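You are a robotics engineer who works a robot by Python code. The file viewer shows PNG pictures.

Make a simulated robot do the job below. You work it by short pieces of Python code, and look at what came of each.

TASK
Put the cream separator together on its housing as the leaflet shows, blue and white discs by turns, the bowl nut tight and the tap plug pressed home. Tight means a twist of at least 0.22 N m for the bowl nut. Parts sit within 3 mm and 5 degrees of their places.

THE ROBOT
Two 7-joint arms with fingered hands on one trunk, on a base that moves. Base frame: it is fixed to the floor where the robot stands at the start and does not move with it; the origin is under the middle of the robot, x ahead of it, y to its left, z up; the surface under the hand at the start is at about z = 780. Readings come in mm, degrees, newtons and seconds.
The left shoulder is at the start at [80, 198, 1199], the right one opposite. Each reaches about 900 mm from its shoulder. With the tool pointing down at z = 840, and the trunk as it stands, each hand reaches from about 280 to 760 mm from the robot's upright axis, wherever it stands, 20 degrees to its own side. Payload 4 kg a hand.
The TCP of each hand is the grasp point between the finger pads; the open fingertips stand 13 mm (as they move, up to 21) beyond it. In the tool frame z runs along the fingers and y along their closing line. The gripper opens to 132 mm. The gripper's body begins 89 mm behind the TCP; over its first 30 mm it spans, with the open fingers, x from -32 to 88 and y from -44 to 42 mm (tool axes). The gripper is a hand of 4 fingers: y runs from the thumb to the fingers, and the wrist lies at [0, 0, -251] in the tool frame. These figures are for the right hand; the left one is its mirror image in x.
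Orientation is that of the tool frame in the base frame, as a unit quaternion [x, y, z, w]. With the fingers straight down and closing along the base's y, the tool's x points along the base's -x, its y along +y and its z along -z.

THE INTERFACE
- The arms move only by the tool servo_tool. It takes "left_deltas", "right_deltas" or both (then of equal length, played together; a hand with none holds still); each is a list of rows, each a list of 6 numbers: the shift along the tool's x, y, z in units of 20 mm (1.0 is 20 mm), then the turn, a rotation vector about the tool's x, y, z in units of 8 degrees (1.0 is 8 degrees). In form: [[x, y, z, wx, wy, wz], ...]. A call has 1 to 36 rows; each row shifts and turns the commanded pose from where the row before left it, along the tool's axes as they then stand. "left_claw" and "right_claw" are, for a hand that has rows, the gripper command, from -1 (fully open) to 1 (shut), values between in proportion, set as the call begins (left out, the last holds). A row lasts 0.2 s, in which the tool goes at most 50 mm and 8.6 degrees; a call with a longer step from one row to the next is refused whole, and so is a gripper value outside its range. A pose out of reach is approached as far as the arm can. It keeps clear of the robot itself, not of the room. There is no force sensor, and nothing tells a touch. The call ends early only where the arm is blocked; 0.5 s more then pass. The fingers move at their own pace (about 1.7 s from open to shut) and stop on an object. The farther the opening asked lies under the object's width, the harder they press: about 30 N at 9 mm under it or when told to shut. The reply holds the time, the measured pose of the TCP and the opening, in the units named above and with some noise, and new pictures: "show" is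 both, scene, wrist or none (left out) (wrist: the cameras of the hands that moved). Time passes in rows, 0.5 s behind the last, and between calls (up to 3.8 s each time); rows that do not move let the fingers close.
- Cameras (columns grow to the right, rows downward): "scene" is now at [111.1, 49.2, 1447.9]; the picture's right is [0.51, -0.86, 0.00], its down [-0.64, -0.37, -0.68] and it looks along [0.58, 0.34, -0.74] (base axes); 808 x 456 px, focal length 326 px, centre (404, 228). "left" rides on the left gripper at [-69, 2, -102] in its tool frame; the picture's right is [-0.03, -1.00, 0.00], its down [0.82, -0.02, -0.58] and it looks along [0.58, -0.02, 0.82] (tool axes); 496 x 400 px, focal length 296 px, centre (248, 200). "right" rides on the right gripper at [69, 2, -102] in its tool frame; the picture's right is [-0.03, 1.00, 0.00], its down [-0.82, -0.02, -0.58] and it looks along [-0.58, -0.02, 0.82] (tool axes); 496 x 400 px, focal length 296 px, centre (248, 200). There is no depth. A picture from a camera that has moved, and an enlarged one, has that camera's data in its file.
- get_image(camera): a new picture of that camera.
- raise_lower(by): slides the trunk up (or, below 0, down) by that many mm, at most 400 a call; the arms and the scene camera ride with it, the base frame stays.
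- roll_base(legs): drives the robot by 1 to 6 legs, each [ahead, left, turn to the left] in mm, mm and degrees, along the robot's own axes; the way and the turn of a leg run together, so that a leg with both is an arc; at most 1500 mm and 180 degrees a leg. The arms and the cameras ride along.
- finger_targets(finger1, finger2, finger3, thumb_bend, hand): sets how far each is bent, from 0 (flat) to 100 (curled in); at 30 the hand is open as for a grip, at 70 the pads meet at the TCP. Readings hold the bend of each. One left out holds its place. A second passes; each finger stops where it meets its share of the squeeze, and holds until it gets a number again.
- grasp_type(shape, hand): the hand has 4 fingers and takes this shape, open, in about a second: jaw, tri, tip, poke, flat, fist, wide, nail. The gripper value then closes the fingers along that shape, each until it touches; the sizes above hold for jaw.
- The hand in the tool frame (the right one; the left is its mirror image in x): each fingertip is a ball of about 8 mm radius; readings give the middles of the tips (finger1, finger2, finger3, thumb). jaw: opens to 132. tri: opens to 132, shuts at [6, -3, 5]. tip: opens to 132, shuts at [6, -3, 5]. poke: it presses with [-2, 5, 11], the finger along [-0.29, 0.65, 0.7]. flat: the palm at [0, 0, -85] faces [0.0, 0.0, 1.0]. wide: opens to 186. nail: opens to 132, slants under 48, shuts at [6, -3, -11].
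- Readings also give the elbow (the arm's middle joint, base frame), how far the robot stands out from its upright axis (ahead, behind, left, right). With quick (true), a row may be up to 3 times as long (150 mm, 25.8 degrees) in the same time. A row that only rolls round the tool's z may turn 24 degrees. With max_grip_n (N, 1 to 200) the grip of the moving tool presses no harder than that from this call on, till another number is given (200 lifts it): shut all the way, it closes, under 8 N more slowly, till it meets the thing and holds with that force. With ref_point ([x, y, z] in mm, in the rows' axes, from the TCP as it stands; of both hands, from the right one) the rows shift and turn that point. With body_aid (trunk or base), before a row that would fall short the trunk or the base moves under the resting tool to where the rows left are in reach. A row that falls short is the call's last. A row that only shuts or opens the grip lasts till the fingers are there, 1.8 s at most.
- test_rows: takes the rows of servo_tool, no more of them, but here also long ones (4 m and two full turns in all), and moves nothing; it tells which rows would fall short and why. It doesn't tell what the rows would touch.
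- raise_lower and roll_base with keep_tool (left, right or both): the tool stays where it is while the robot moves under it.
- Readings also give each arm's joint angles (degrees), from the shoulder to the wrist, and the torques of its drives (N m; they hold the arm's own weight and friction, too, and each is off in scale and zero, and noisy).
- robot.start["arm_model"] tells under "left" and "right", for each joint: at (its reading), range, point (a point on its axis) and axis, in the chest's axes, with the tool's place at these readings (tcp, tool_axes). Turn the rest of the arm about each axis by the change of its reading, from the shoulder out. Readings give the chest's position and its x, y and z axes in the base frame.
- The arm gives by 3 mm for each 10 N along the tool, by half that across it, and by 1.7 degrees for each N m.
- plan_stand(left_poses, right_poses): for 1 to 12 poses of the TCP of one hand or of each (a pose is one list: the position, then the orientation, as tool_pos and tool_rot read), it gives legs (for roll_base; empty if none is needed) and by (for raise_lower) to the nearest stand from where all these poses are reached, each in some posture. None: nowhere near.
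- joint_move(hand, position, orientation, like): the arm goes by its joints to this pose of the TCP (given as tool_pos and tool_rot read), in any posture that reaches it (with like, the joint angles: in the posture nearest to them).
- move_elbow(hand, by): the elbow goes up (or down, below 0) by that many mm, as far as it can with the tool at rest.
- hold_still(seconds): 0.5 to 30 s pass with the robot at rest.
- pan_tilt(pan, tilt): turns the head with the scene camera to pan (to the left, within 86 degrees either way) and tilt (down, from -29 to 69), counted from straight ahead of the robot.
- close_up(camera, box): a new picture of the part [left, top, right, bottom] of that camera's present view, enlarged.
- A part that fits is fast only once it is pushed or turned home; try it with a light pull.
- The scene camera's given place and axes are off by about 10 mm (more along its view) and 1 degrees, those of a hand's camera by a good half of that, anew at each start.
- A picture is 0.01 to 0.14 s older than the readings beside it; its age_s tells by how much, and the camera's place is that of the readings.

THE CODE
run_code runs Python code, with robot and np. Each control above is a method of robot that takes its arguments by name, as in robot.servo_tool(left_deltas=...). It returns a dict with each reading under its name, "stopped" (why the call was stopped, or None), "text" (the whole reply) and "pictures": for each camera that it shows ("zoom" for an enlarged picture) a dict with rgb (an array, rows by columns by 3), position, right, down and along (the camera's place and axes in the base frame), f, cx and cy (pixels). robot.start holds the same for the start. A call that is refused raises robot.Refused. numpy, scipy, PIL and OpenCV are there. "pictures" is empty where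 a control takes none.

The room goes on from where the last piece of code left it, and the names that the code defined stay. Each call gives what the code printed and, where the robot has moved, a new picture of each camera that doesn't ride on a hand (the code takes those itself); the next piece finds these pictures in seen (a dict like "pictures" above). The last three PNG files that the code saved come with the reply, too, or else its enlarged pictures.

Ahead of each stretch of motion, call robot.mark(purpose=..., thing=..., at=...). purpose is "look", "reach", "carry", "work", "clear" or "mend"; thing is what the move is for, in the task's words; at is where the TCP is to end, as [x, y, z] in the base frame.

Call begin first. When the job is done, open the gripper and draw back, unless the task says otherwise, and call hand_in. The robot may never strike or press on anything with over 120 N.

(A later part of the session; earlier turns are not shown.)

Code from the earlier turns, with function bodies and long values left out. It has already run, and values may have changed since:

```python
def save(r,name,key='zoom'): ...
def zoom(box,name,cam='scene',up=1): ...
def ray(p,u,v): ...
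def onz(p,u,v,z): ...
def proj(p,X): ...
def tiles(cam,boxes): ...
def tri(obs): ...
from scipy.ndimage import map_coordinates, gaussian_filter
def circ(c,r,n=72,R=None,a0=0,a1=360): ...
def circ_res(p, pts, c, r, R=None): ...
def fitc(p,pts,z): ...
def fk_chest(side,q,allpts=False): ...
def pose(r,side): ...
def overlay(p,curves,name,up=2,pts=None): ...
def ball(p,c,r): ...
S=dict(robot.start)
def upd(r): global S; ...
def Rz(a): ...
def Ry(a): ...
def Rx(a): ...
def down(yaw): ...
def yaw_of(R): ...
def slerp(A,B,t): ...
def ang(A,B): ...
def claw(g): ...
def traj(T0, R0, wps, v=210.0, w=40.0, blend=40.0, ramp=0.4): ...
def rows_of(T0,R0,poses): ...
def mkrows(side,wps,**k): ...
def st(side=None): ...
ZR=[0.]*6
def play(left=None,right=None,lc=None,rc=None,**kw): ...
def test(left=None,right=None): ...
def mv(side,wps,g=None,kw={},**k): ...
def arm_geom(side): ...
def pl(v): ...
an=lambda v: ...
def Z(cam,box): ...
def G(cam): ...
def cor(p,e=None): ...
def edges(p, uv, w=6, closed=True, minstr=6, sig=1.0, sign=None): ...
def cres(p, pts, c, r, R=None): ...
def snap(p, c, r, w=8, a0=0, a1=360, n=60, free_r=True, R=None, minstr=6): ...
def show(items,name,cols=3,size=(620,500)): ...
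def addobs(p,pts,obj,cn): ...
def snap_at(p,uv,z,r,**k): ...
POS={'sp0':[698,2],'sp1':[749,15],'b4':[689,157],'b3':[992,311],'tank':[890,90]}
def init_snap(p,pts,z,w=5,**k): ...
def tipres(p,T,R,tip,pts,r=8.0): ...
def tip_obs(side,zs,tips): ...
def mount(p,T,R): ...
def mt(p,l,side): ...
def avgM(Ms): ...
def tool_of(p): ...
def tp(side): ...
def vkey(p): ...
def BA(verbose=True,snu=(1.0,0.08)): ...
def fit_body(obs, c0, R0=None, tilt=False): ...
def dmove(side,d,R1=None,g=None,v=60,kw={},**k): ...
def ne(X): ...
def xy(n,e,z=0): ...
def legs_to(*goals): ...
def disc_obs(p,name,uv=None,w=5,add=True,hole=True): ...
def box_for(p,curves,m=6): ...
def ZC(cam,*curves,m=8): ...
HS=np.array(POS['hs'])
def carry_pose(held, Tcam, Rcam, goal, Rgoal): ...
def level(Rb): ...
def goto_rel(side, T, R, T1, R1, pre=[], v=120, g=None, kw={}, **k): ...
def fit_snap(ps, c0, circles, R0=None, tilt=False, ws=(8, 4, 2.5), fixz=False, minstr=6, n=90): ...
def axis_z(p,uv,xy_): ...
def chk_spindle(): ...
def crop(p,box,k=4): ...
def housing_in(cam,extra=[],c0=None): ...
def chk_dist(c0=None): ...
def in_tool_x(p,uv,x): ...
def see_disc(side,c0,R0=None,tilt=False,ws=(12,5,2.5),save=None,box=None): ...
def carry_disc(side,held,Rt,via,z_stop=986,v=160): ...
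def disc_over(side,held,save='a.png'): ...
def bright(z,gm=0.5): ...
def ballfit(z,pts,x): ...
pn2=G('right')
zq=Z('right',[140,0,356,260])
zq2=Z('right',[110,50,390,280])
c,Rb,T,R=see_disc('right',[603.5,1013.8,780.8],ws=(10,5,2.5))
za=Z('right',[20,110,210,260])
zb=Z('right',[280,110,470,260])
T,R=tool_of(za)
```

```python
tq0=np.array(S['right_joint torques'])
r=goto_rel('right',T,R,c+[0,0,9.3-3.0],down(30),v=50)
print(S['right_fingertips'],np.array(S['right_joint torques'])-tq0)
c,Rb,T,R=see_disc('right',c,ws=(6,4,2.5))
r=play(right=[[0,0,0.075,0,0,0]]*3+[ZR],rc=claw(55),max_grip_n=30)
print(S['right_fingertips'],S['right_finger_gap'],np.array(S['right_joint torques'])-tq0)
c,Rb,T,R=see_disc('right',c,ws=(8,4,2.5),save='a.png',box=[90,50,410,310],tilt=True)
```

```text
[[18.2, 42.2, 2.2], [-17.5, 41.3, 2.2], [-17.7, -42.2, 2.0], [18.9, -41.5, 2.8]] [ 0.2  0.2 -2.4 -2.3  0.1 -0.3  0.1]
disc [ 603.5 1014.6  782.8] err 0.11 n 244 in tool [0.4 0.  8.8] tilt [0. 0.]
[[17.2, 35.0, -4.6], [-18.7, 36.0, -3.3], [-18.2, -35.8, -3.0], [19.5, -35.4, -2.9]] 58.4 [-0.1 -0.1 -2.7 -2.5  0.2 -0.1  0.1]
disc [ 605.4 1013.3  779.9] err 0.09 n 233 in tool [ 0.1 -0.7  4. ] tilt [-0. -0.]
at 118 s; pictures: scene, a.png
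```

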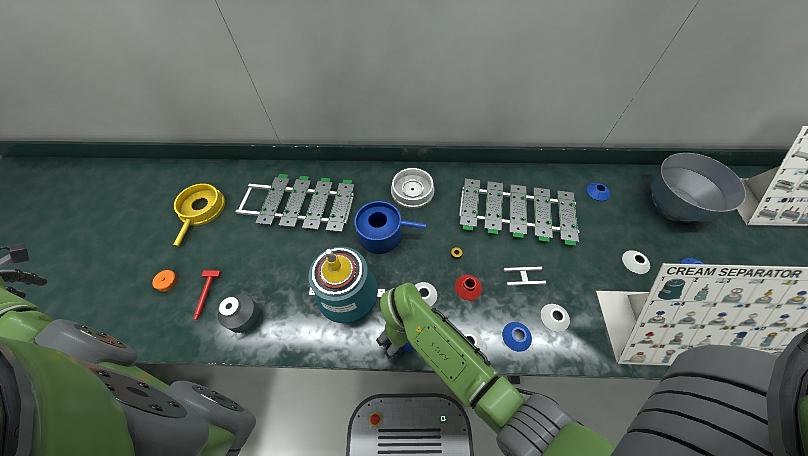

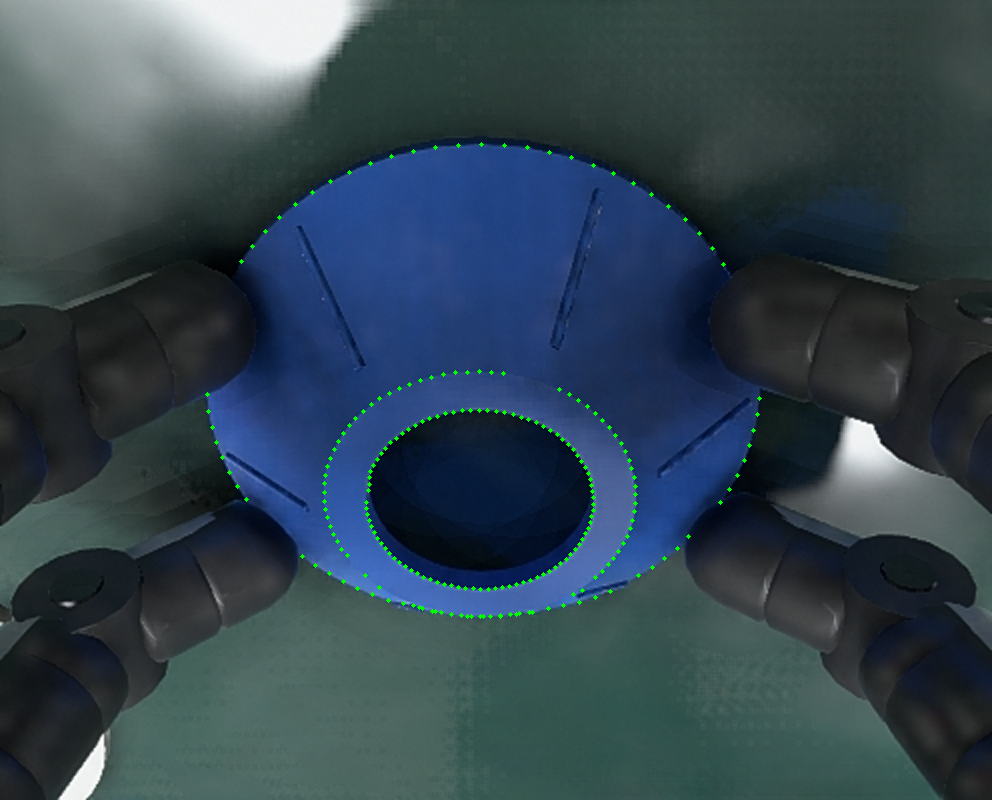

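```python
robot.mark(purpose="carry", thing="blue disc 1 onto distributor", at=[748,1164,1000])
r=dmove('right',[0,0,25],v=40)
print(S['right_fingertips'],S['right_finger_gap'])
T,R=tp('right')
p=Z('right',[90,50,410,310]); show([(p,[],[circ(T+R@[0,-0.7,4],38),circ(c,38)])],'a.png',size=(992,800))
```

```text
[[17.2, 35.0, -4.6], [-18.0, 35.8, -4.0], [-18.2, -35.8, -3.0], [18.9, -35.7, -2.5]] 58.6
at 120 s; pictures: scene, a.png
```

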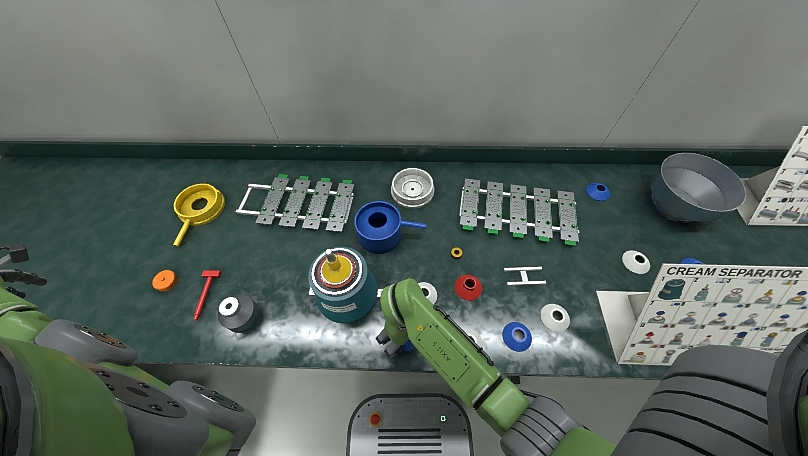

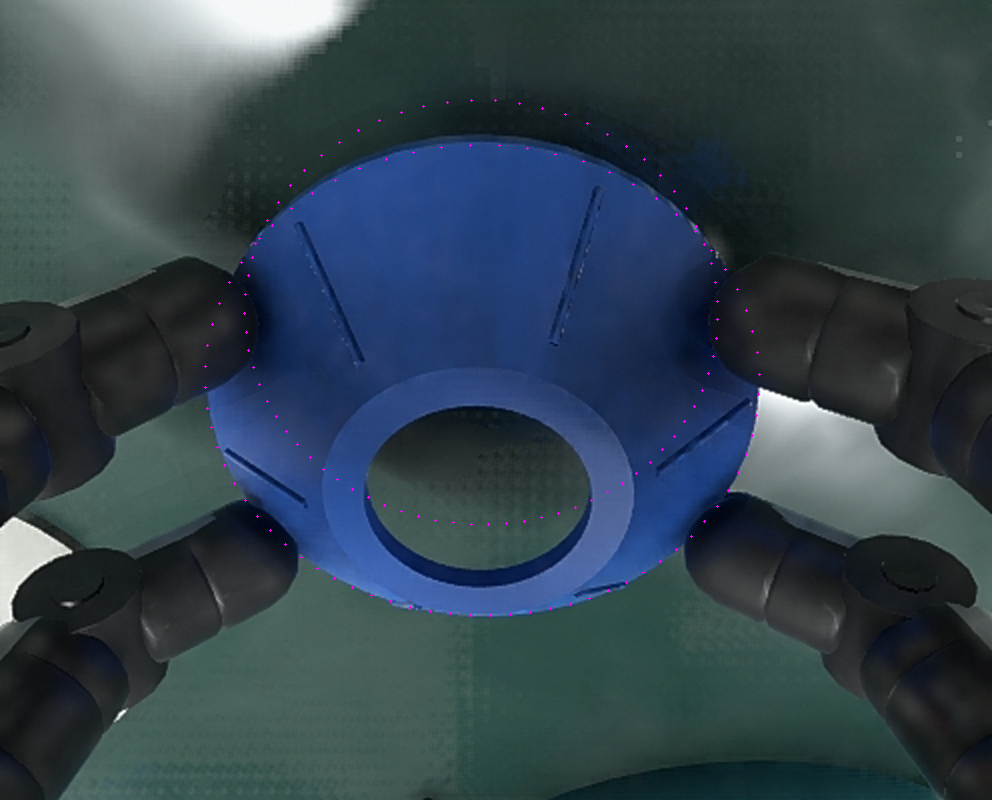

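```python
BOXD=[90,50,410,310]
c,Rb,T,R=see_disc('right',T+R@[0.1,-0.7,4],ws=(6,4,2.5),box=BOXD,tilt=True); held=(R.T@(c-T),R.T@Rb)
r=dmove('right',[0,0,50],v=160)
T,R=tp('right'); c,Rb,T,R=see_disc('right',T+R@held[0],ws=(6,4,2.5),box=BOXD,tilt=True); print(S['right_finger_gap'])
def disc_over(side,held,save='a.png'):
    T,R=tp(side)
    c,Rb,T,R=see_disc(side,T+R@held[0],R0=R@held[1],ws=(6,4,2.5),box=BOXD,tilt=True)
    ch,e1,zh,g1=housing_in(side); print('housing',ch,round(e1,2),'need',ch-c)
    if save: show([(zh,[x[1] for x in g1],[])],save,size=(744,600))
    return c,Rb,T,R,ch
if np.linalg.norm(R.T@(c-T)-held[0])<0.7 and S['right_finger_gap']>57:
    Rt=level(Rb)@R
    rows=carry_disc('right',held,Rt,[([620,1040,1040],Rt)])
    r=play(right=rows); st('right')
    c,Rb,T,R,ch=disc_over('right',held)
```

```text
disc [ 603.7 1012.8  804.8] err 0.09 n 225 in tool [ 0.3 -0.8  4.2] tilt [-0.3 -1. ]
disc [ 603.4 1012.6  852.8] err 0.13 n 221 in tool [ 0.2 -0.8  4.4] tilt [-0.3 -1.4]
58.6
right [ 749.3 1164.6  986.9] yaw 29.7 tilt 1.6 gap 58.6 bend [55.0, 55.0, 55.0, 41.0] q [-46.  18.  40.  43. 133. 129.  53.] elb [ 513.  973. 1213.]
t 125.0 base [288.2, 1042.8, -6.4] chest z 1430.8 stopped None
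disc [ 747.5 1163.   982.3] err 0.20 n 163 in tool [ 0.1 -0.6  4.8] tilt [ 0.1 -0.3]
housing [ 747.5 1163.2  932.6] 0.16 need [  0.    0.3 -49.7]
at 125 s; pictures: scene, a.png
```

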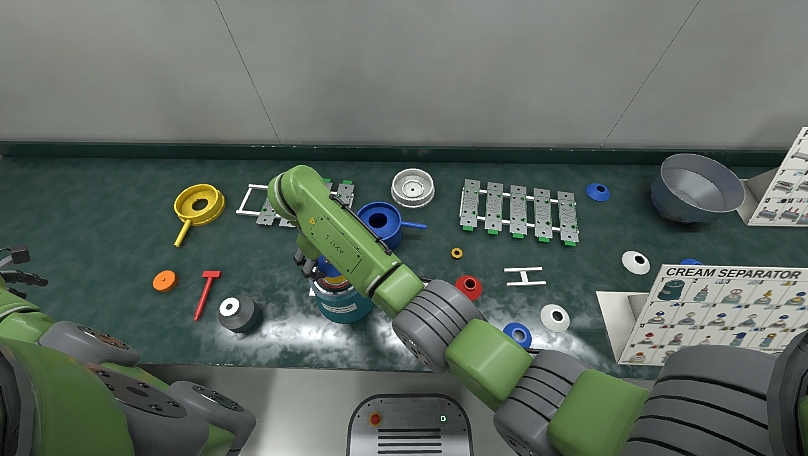

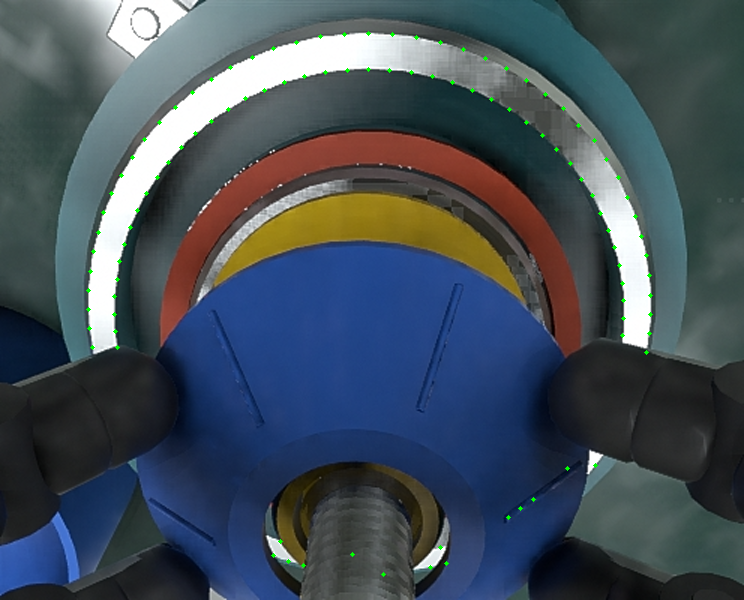

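```python
d=ch-c
r=dmove('right',[d[0],d[1],d[2]+17],v=55)
c,Rb,T,R,ch=disc_over('right',(R.T@(c-T),R.T@Rb),None)
r=play(right=[ZR,ZR],rc=claw(68))
print(S['right_fingertips'])
def disc_seat(side,h0,save='a.png'):
    ch,e1,zh,g1=housing_in(side); best=None
    for h in h0:
        c,Rb,e,g=fit_snap(zh,ch+[0,0,h],[(37.95,0),(13.9,19.05),(18.97,19.05)],ws=(5,3,2),tilt=True,minstr=4)
        n=sum(len(x[1]) for x in g)
        if best is None or n>best[0]: best=(n,c,Rb,e,g)
    n,c,Rb,e,g=best; print('seat',c-ch,'tilt',np.degrees(Rb[:2,2]),'n',n,round(e,2))
    if save: show([(zh,[x[1] for x in g],[])],save,size=(744,600))
    return c-ch
disc_seat('right',(9,11,13))
```

```text
disc [ 749.3 1165.   949.9] err 0.28 n 135 in tool [ 0.1 -0.2  5. ] tilt [-0.5  0.2]
housing [ 748.3 1164.2  931.7] 0.19 need [ -1.   -0.9 -18.2]
[[18.4, 41.9, 3.1], [-18.6, 42.3, 2.6], [-18.1, -41.8, 1.3], [17.7, -42.1, 2.8]]
seat [ 0.4  0.3 10. ] tilt [0.1 0.1] n 155 0.14
at 128 s; pictures: scene, a.png
```

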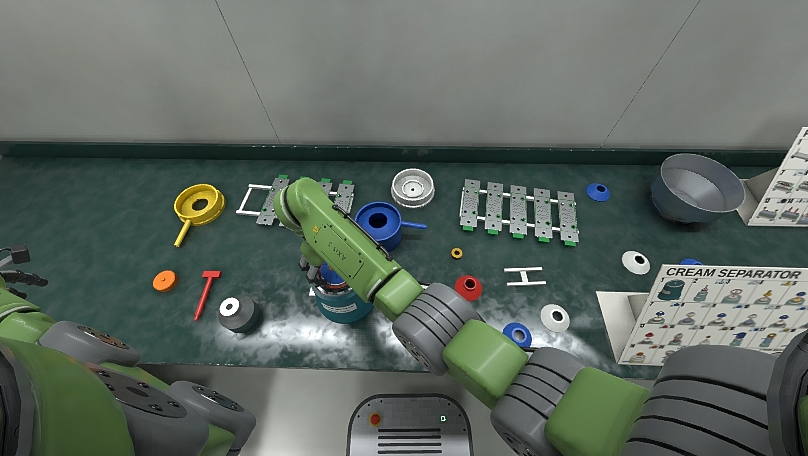

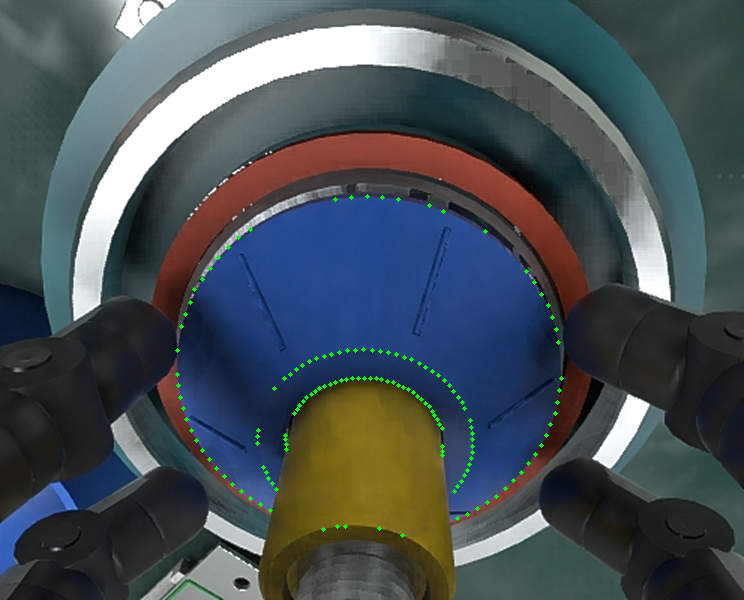

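```python
def leave_to(side,P,Rg,via=[],ztop=1062,g=68,h=45):
    Ts,Rs=pose(S,side); P=np.array(P,float)
    u=(P[:2]-HS); u/=np.linalg.norm(u)
    wps=[(np.r_[Ts[:2],ztop+14],Rs,190)]+(via or [(np.r_[HS+u*min(170,np.linalg.norm(P[:2]-HS)-20),ztop-20],slerp(Rs,Rg,0.4))])+[(P+[0,0,h+60],Rg),(P+[0,0,h],Rg,130)]
    return mkrows(side,wps,blend=22)
def grab_disc(side,c0,Rg,save='a.png',pre=3.5,follow=6.0,gap=54):
    c,Rb,T,R=see_disc(side,c0)
    tq0=np.array(S[side+'_joint torques'])
    r=goto_rel(side,T,R,c+[0,0,9.3-pre],Rg,pre=[(c+[0,0,22],Rg,80)],v=45,blend=4)
    c,Rb,T,R=see_disc(side,c,ws=(6,4,2.5)); rel=R.T@(c-T)
    if abs(rel[0])>2.5 or abs(rel[1])>2.5: print('OFF'); return None
    r=play(**{side:[[0,0,follow/60,0,0,0]]*3+[ZR],side[0]+'c':claw(gap)},max_grip_n=30)
    print(S[side+'_fingertips'],S[side+'_finger_gap'],np.array(S[side+'_joint torques'])-tq0)
    c,Rb,T,R=see_disc(side,c,ws=(8,4,2.5),box=BOXD,tilt=True); h0=R.T@(c-T)
    return h0
def lift_check(side,h0,dz=45,save='a.png'):
    r=dmove(side,[0,0,dz],v=90)
    T,R=tp(side); c,Rb,T,R=see_disc(side,T+R@h0,ws=(6,4,2.5),box=BOXD,tilt=True,save=save); print(S[side+'_fingertips'],S[side+'_finger_gap'])
    h=R.T@(c-T); ok=np.linalg.norm(h-h0)<1.0 and S[side+'_finger_gap']>55.5
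    print('slip',h-h0,'ok',ok); return (h,R.T@Rb),level(Rb)@R,ok
robot.mark(purpose="reach", thing="white disc 1", at=[*POS['w1'],785])
W1=np.r_[POS['w1'],781.3]
rows=leave_to('right',W1,down(30)); test(right=rows)
r=play(right=rows); st('right')
h0=grab_disc('right',W1,down(30))
robot.mark(purpose="carry", thing="white disc 1 onto stack", at=[748,1164,958])
held,Rt,ok=lift_check('right',h0)
```

```text
right 16 every row is in reach
right fingertips at the last pose, as now bent (base frame): [[674.0, 977.0, 822.0], [705.0, 995.0, 822.0], [747.0, 922.0, 823.0], [716.0, 904.0, 822.0]]
right [710.4 949.6 825.4] yaw 30.0 tilt 0.2 gap 67.6 bend [50.0, 50.0, 50.0, 45.0] q [-23. -10.  36.  61. 147. 105.  44.] elb [ 422.  860. 1132.]
t 131.4 base [288.1, 1042.8, -6.4] chest z 1430.9 stopped None
disc [714.4 948.6 781.6] err 0.09 n 255 in tool [-2.9 -2.1 43.4] tilt [0. 0.]
disc [713.3 948.7 782.5] err 0.13 n 228 in tool [0.7 0.2 8.9] tilt [0. 0.]
[[18.3, 35.7, -4.2], [-18.3, 35.4, -2.5], [-17.8, -36.3, -3.7], [19.2, -35.7, -2.1]] 58.5 [-0.9 -3.4 -6.4 -4.   0.6  0.2 -0.1]
disc [714.1 948.  781.9] err 0.09 n 221 in tool [ 0.5 -0.4  4.3] tilt [ 0. -0.]
disc [716.3 949.9 817.2] err 0.23 n 56 in tool [-1.6  0.2  7.3] tilt [ 0.4 -1.8]
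[[17.9, 35.5, -7.6], [-18.1, 35.5, -7.1], [-18.6, -34.7, -7.4], [19.7, -35.1, -6.1]] 53.9
slip [-2.2  0.6  3. ] ok False
at 136 s; pictures: scene, a.png
```

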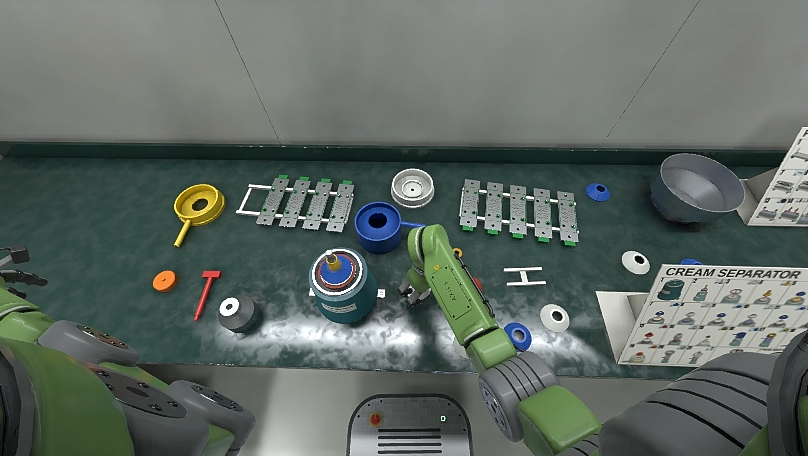

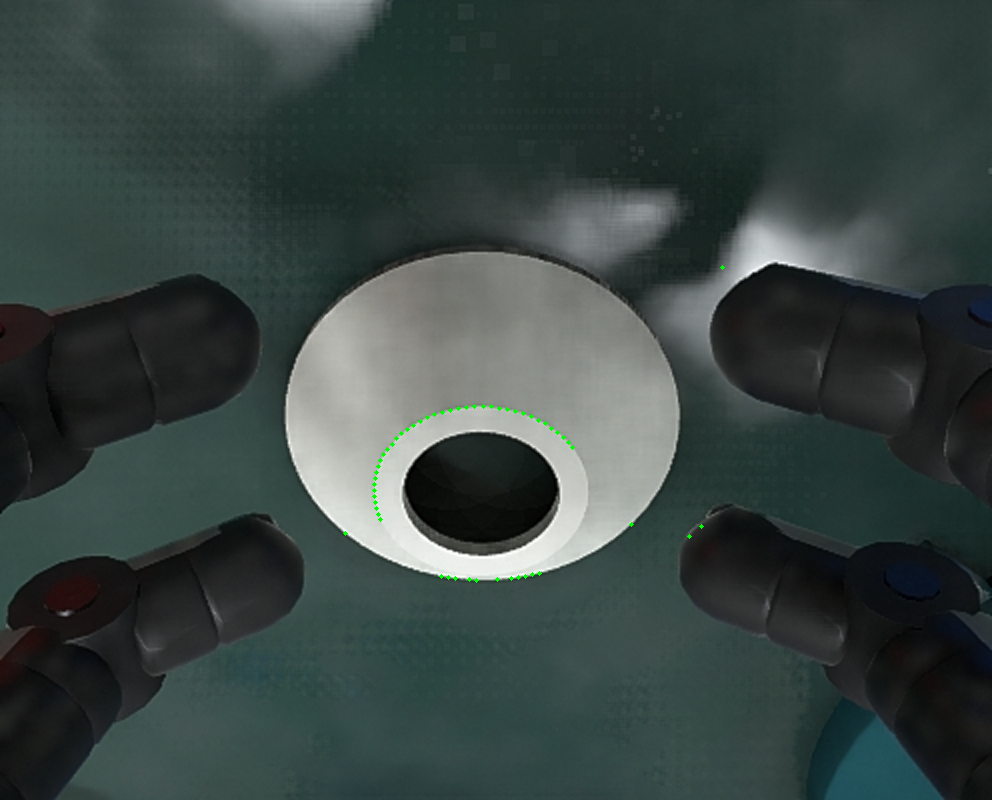

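```python
robot.mark(purpose="mend", thing="white disc 1", at=[*POS['w1'],785])
r=play(right=[ZR],rc=claw(57)); print(S['right_fingertips'],S['right_bend'],S['right_finger_gap'])
r=upd(robot.finger_targets(finger3=42,thumb_bend=42,hand='right')); print(S['right_fingertips'],S['right_bend'],S['right_finger_gap'],S['right_shape'])
c,Rb,T,R=see_disc('right',W1+[2,-1,0])
za=Z('right',[0,110,190,260]); zb=Z('right',[280,110,470,260]); T,R=tool_of(za)
show([(bright(z),[],[ball(cor(z),T+R@np.array(f),8) for f in S['right_fingertips']]) for z in (za,zb)],'a.png',size=(992,800))
```

```text
[[17.7, 36.7, -4.3], [-18.0, 36.3, -4.5], [-17.8, -36.9, -5.3], [18.8, -37.6, -4.1]] [54.0, 55.0, 55.0, 40.0] 55.4
[[17.7, 36.7, -4.3], [-17.8, 37.2, -5.6], [-18.2, -51.2, 5.1], [18.8, -55.1, 4.9]] [54.0, 54.0, 44.0, 43.0] 77.0 fingers
disc [713.7 948.5 778.8] err 0.43 n 23 in tool [ 1.6  0.3 45.7] tilt [0. 0.]
at 138 s; pictures: scene, a.png
```

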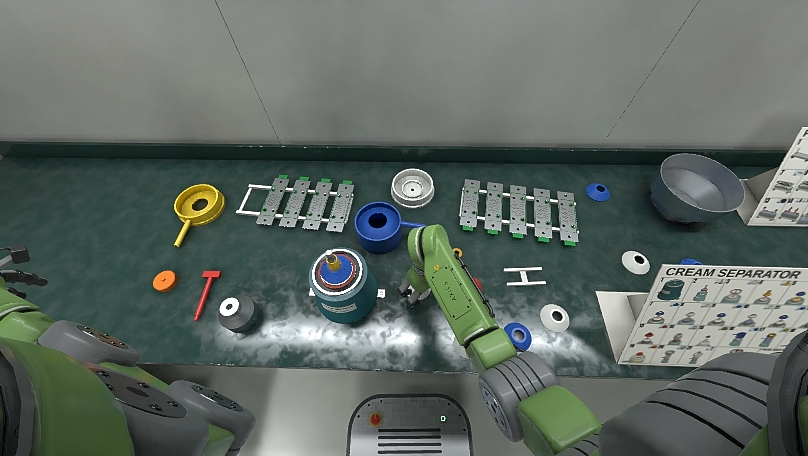

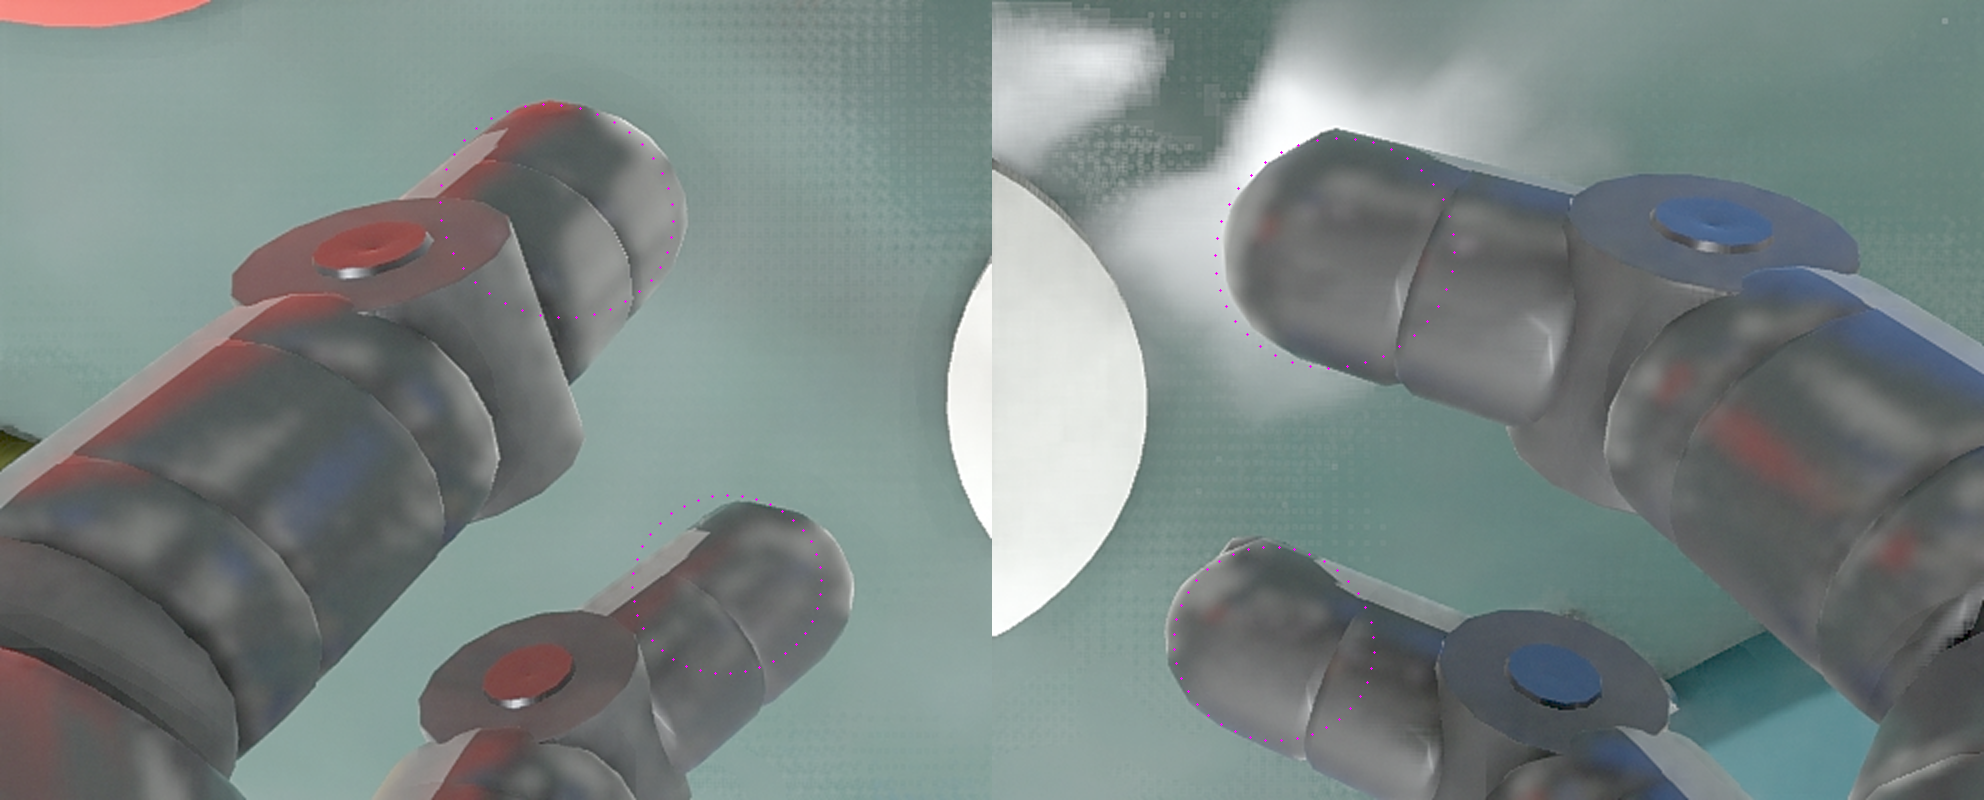

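```python
def coarse(p,c0,circles,rng=25,step=1.5,R=None):
    q=cor(p); im=gaussian_filter(p['rgb'].astype(float),(2,2,0)); gy,gx=np.gradient(im,axis=(0,1)); Gm=np.sqrt(np.sqrt((gx**2+gy**2).sum(2))); H,W=Gm.shape
    R=np.eye(3) if R is None else R
    base=np.vstack([circ(R[:,2]*ci[1],ci[0],40,R) for ci in circles]); best=(-1,None)
    for dx in np.arange(-rng,rng+.1,step):
        for dy in np.arange(-rng,rng+.1,step):
            uv=proj(q,base+np.array(c0)+[dx,dy,0]); ok=(uv[:,0]>0)&(uv[:,0]<W-1)&(uv[:,1]>0)&(uv[:,1]<H-1)
            s=Gm[uv[ok,1].astype(int),uv[ok,0].astype(int)].sum()
            if s>best[0]: best=(s,np.array(c0)+[dx,dy,0])
    return best[1]
DISC=[(37.95,0),(13.9,19.05),(18.97,19.05)]
def find_disc(side,c0,rng=20,save=None):
    p=ZC(side,circ(c0,38+rng)); c=coarse(p,c0,DISC,rng,1.0)
    return see_disc(side,c,ws=(5,4,2.5),save=save)
print('hub',in_tool_x(zb,((1712-992)/2,221/2),27.2),in_tool_x(zb,((1554-992)/2,674/2),-8.7))
c,Rb,T,R=find_disc('right',W1,save='a.png')
```

```text
hub [ 27.2  53.6 -19.1] [ -8.7  53.  -19.5]
disc [732.4 969.3 781.8] err 0.61 n 23 in tool [-24.9   9.2  42.8] tilt [0. 0.]
at 138 s; pictures: a.png
```

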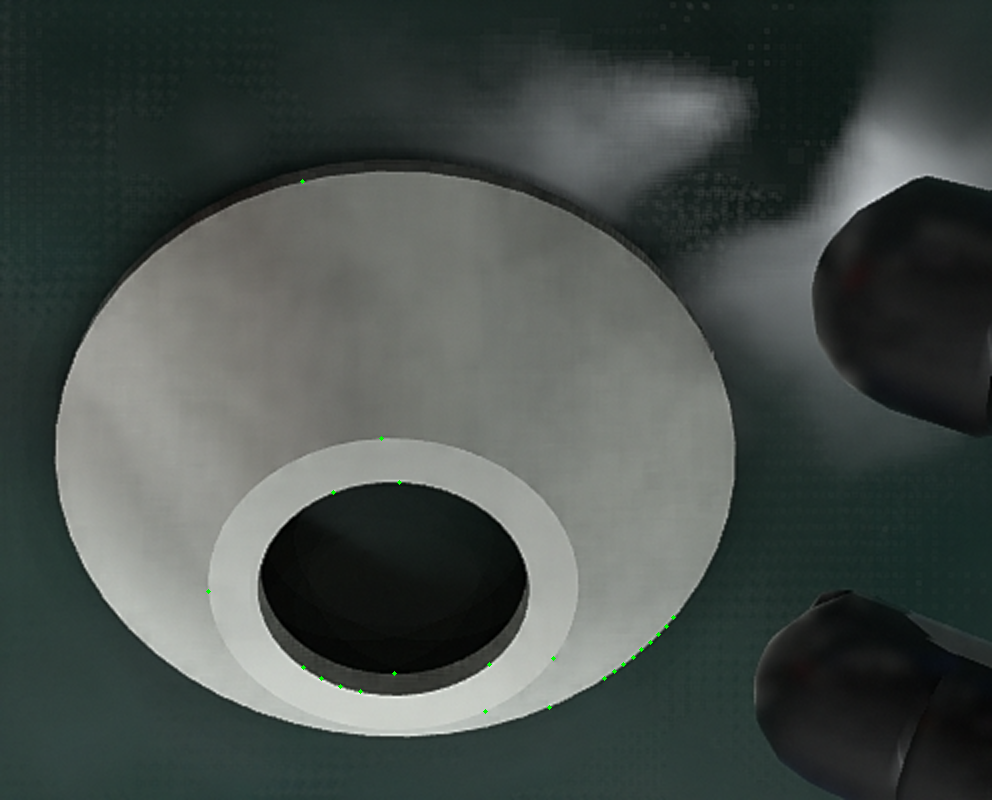

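```python
c,Rb,T,R=find_disc('right',np.array([738,960,781.3]),rng=25,save='a.png')
zs1=ZC('scene',circ(c,60)); show([(zs1,[],[circ(c,38),circ(W1,38)])],'b.png',size=(808,456))
```

```text
disc [742.1 962.  780.7] err 0.10 n 262 in tool [-29.8  -2.1  43.9] tilt [0. 0.]
at 138 s; pictures: a.png, b.png
```

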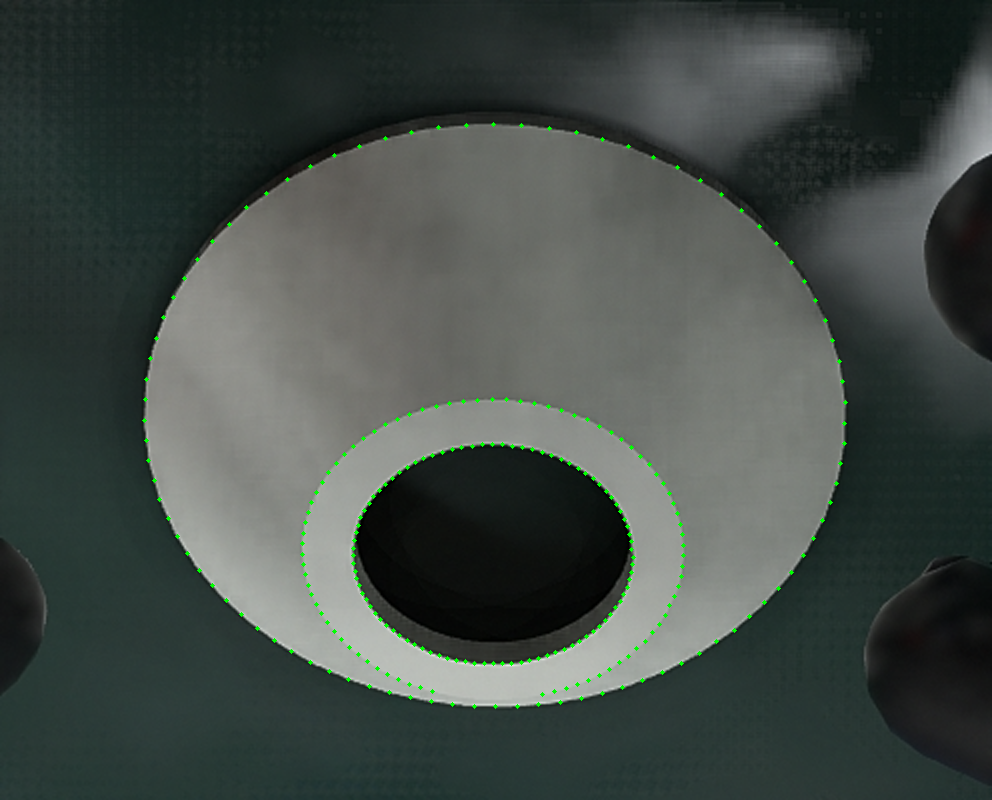

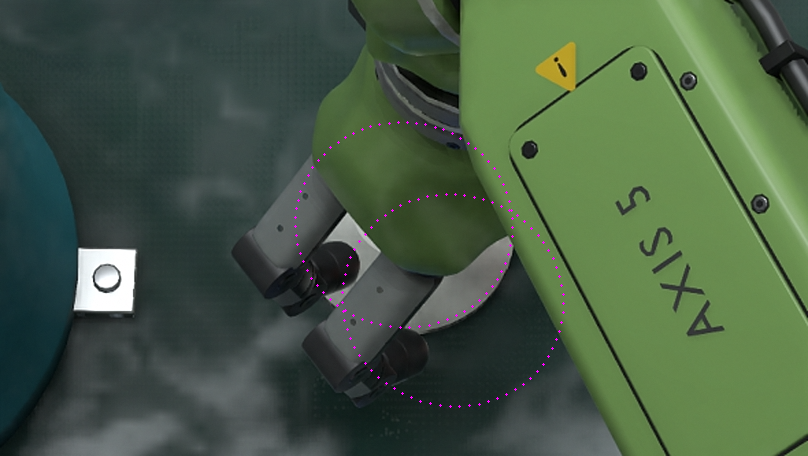

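```python
AL=14.
def scoop_pose(side,c,Rg,pre=2.5,y0=41.3):
    R=Rg@Rx(AL); f=np.array(S[side+'_fingertips'])[:2].mean(0); f[0]=0
    return c+Rg@[0,y0,-5.6+pre]-R@f,R
def tips_in_disc(side,c,Rg,T,R): return np.array([Rg.T@(T+R@f-c) for f in np.array(S[side+'_fingertips'])])
Rg=down(30); tq0=np.array(S['right_joint torques'])
T1,R1=scoop_pose('right',c,Rg)
r=goto_rel('right',T,R,T1,R1,pre=[(T1+[0,0,30],R1,80),(T1+[0,0,12],R1,70)],v=40,blend=6,kw=dict(max_grip_n=15))
c,Rb,T,R=see_disc('right',c,ws=(8,4,2.5),save='a.png',box=BOXD); print(tips_in_disc('right',c,Rg,T,R),np.array(S['right_joint torques'])-tq0)
```

```text
disc [741.7 962.1 781.2] err 0.13 n 233 in tool [ 0.4 -2.2 10.3] tilt [0. 0.]
[[ 17.9  40.8  -5.8]
 [-18.2  40.8  -5.6]
 [-18.7 -50.6 -17.7]
 [ 18.4 -50.2 -17.7]] [ 0.6 -1.  -3.1 -0.4 -0.3 -0.2  0. ]
at 140 s; pictures: scene, a.png
```

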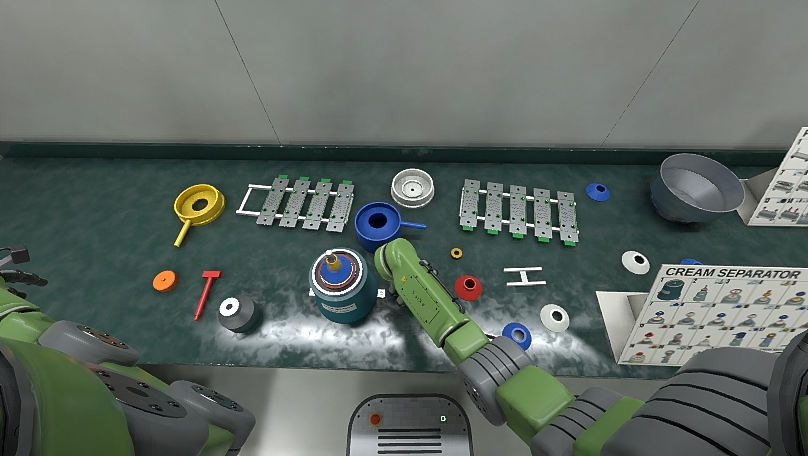

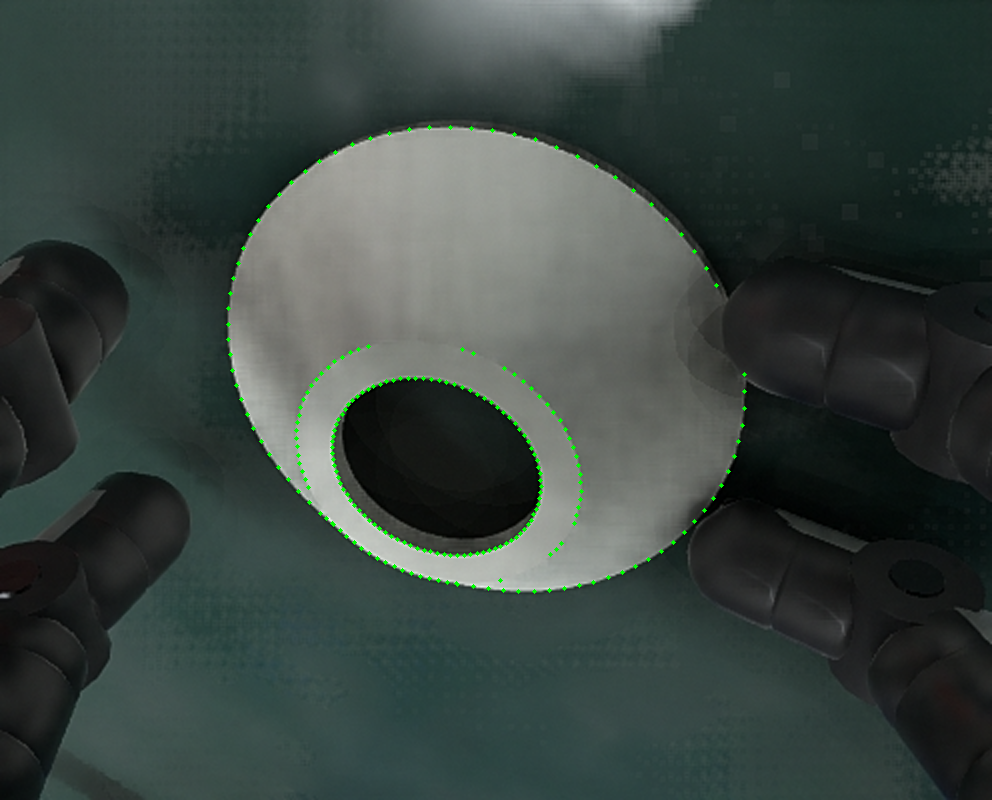

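```python
r=upd(robot.finger_targets(finger3=58,thumb_bend=58,hand='right')); print(S['right_fingertips'],S['right_bend'],S['right_finger_gap'])
c0=c
c,Rb,T,R=see_disc('right',c+Rg@[0,3,0],ws=(12,5,2.5),save='a.png',box=BOXD,tilt=True); print(tips_in_disc('right',c,Rb@Rg,T,R),np.array(S['right_joint torques'])-tq0,Rg.T@(c-c0))
```

```text
[[18.2, 37.1, -4.4], [-17.9, 37.4, -4.9], [-17.6, -31.6, 4.6], [18.3, -31.1, 6.2]] [54.0, 55.0, 55.0, 56.0] 54.3
disc [741.3 964.3 781. ] err 0.08 n 233 in tool [-0.5  0.7  9.6] tilt [-0. -0.]
[[ 18.8  38.7  -5.1]
 [-17.3  39.1  -5.5]
 [-17.1 -30.2 -12.4]
 [ 18.8 -30.1 -10.7]] [-1.2 -0.5 -3.9 -2.2  0.3 -0.2  0. ] [-0.8  2.   0.2]
at 141 s; pictures: scene, a.png
```

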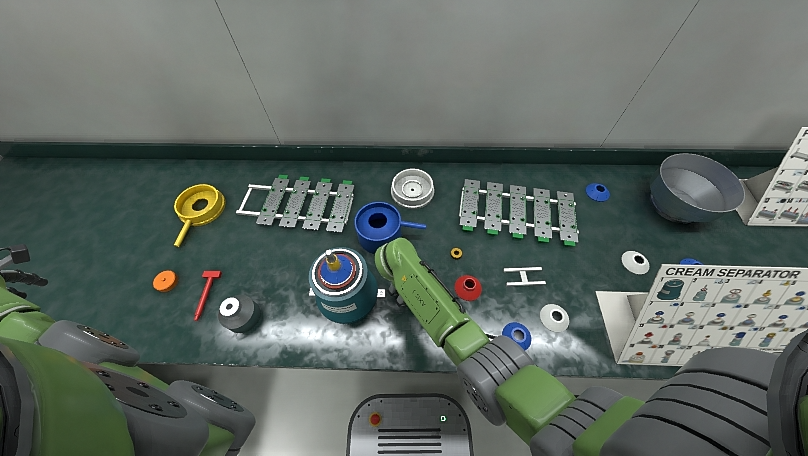

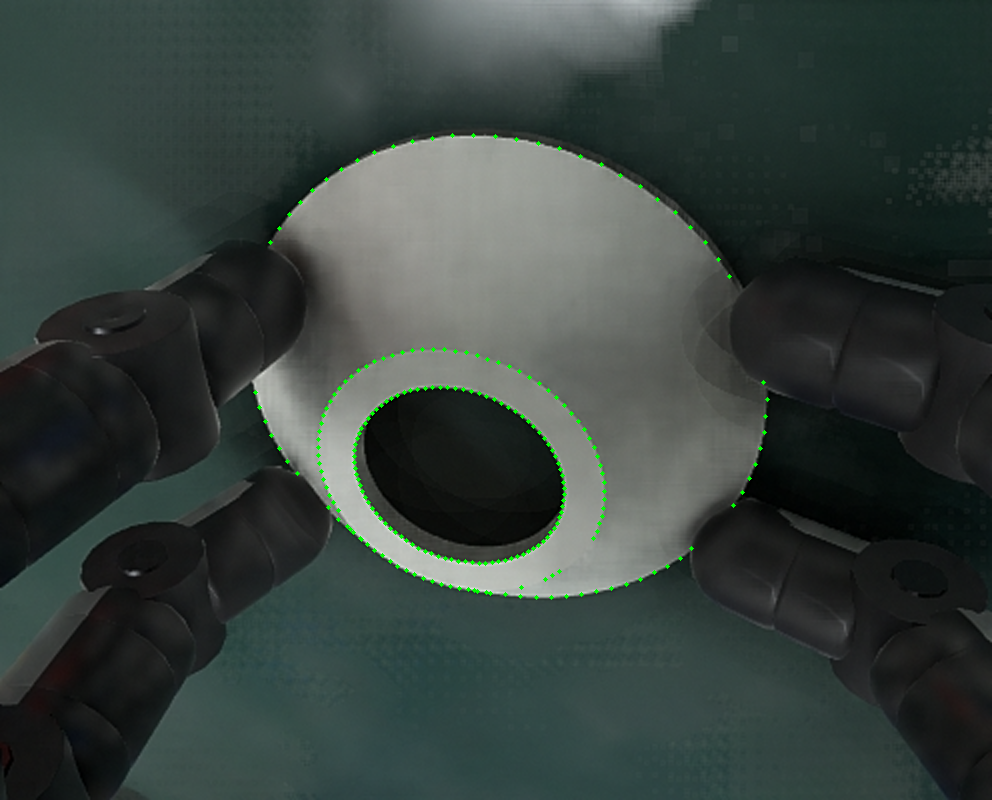

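```python
robot.mark(purpose="carry", thing="white disc 1 onto stack", at=[748,1164,962])
h0=(R.T@(c-T),R.T@Rb)
def lift_check(side,h0,dz=35,save='a.png',v=70):
    r=dmove(side,[0,0,dz],v=v)
    T,R=tp(side); c,Rb,T,R=see_disc(side,T+R@h0[0],R0=R@h0[1],ws=(10,5,2.5),box=BOXD,tilt=True,save=save); print(S[side+'_fingertips'],S[side+'_finger_gap'])
    h=R.T@(c-T); ok=np.linalg.norm(h-h0[0])<1.5
    print('slip',h-h0[0],'ok',ok); return (h,R.T@Rb),level(Rb)@R,ok
held,Rt,ok=lift_check('right',h0)
```

```text
disc [741.1 960.2 815.5] err 0.53 n 20 in tool [ 0.9 -2.3  7.9] tilt [1.5 0.1]
[[18.1, 36.4, -5.0], [-18.9, 36.1, -3.7], [-18.1, -30.2, 4.8], [19.0, -29.7, 5.4]] 51.9
slip [ 1.5 -3.  -1.7] ok False
at 142 s; pictures: scene, a.png
```

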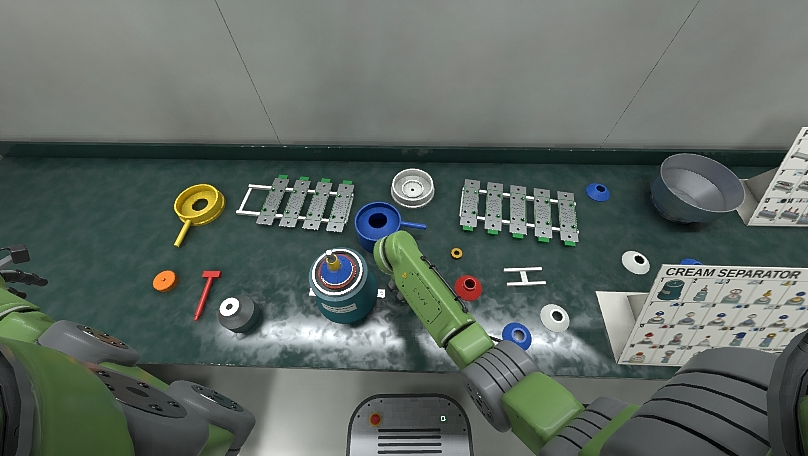

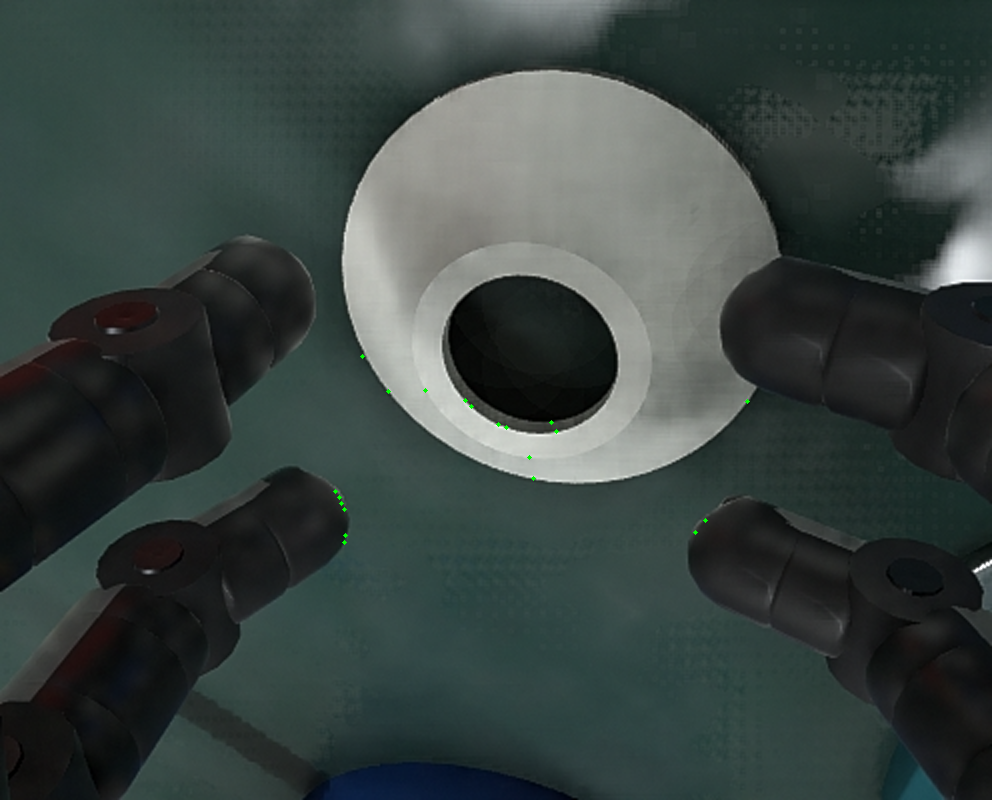

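```python
c,Rb,T,R=find_disc('right',np.array([742,963,781.3]),rng=15); W1=c.copy(); print(ne(c))
ze=Z('scene',[190,320,400,420]); ze2=Z('scene',[500,330,710,430])
show([(z,[],[np.array([xy(374,e,779) for e in np.arange(400,1700,10)])]) for z in (ze,ze2)],'a.png',size=(808,456))
def testp(side,poses):
    T,R=pose(S,side); print(robot.test_rows(**{side+'_deltas':rows_of(T,R,poses)})['text'].split('\n')[0])
Rg=down(83.7)
for e in (1130,1060):
    testp('right',[(xy(632,1038,830),Rg),(xy(632,1038,795),Rg),(xy(520,1050,795),Rg),(xy(396,e,795),Rg),(xy(388,e,793),Rg@Rx(16.5)),(xy(420,e,950),Rg@Rx(16.5)),(xy(607,1239,1080),down(50)@Rx(16.5)),(xy(607,1239,970),down(50)@Rx(16.5))])
```

```text
disc [739.7 965.1 780.6] err 0.09 n 256 in tool [-0.3 10.7 40.6] tilt [0. 0.]
[ 629.4 1040.5]
every row is in reach
every row is in reach
at 142 s; pictures: scene, a.png
```

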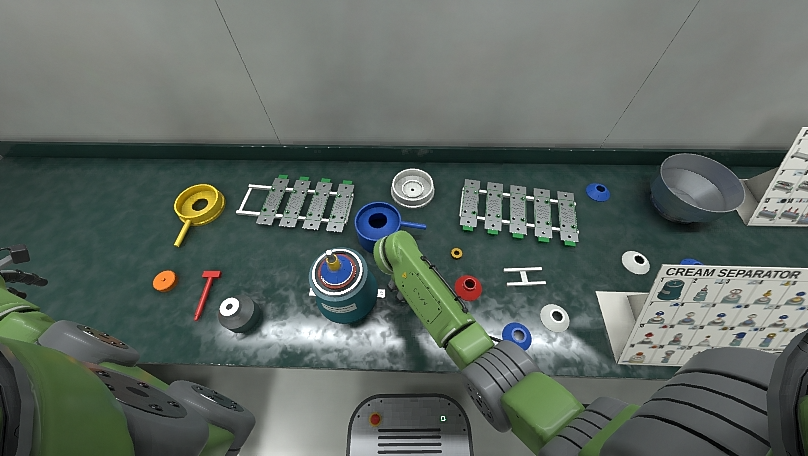

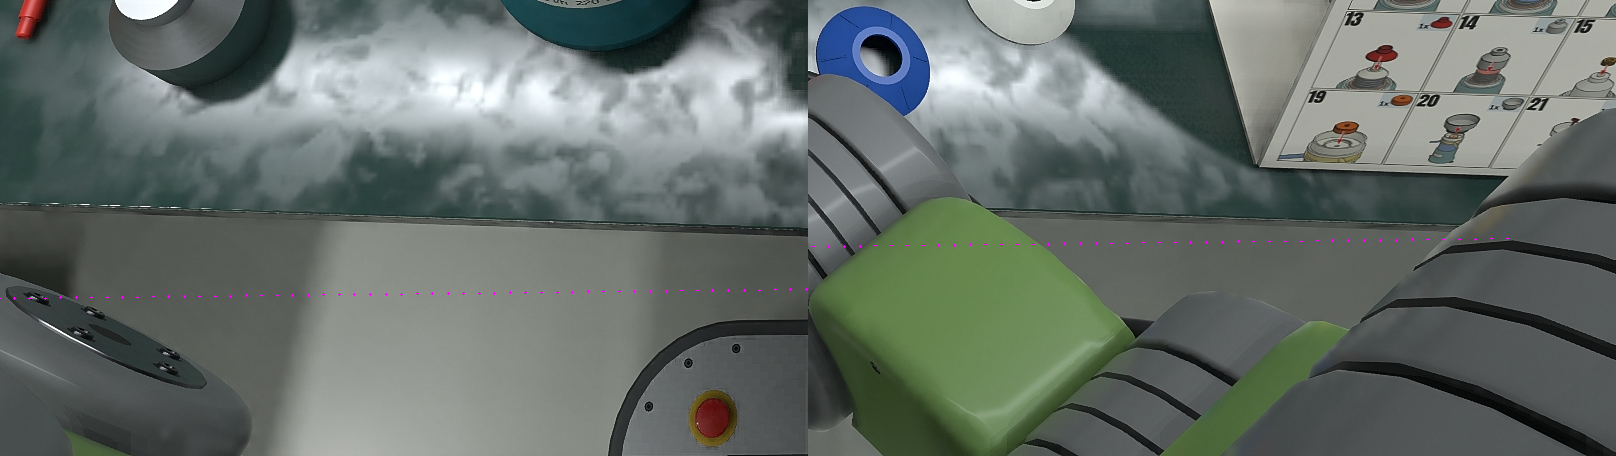

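```python
E=np.array([onz(cor(ze),u,v,779) for u,v in ((60,204),(400,214),(790,226))]+[onz(cor(ze2),u,v,779) for u,v in ((200,210),(640,217))])
print(E,[ne(x) for x in E])
k_,b_=np.polyfit(E[:,1],E[:,0],1); print(k_,b_,np.degrees(np.arctan(k_)),E[:,0]-k_*E[:,1]-b_)
EA=np.degrees(np.arctan(k_)); EN=Rz(-EA)@[1,0,0]; E0=np.array([b_,0,779.])
def edge_dist(X): return (np.array(X)-E0)@EN
def edge_pt(y,d,z): 
    P=np.array([k_*y+b_,y,0])+EN*d; P[2]=z; return P
for k in ('w2','b2','w3'): print(k,edge_dist(np.r_[POS[k],779]))
show([(crop(ze,[600,180,808,280],4),[],[np.array([edge_pt(y,0,779) for y in np.arange(400,1700,5)])])],'a.png',size=(832,400))
```

```text
[[ 602.4 1531.3  779. ]
 [ 568.6 1304.6  779. ]
 [ 530.1 1048.9  779. ]
 [ 469.8  663.5  779. ]
 [ 432.1  386.6  779. ]] [array([ 430.7, 1588.2]), array([ 422. , 1359.1]), array([ 411.8, 1100.7]), array([394.1, 711. ]), array([387. , 431.7])]
0.15002645373047413 372.5137364574623 8.532247938775749 [ 0.1  0.3  0.2 -2.3  1.6]
w2 67.74758680766331
b2 88.02200643225952
w3 141.2703667293047
at 142 s; pictures: a.png
```

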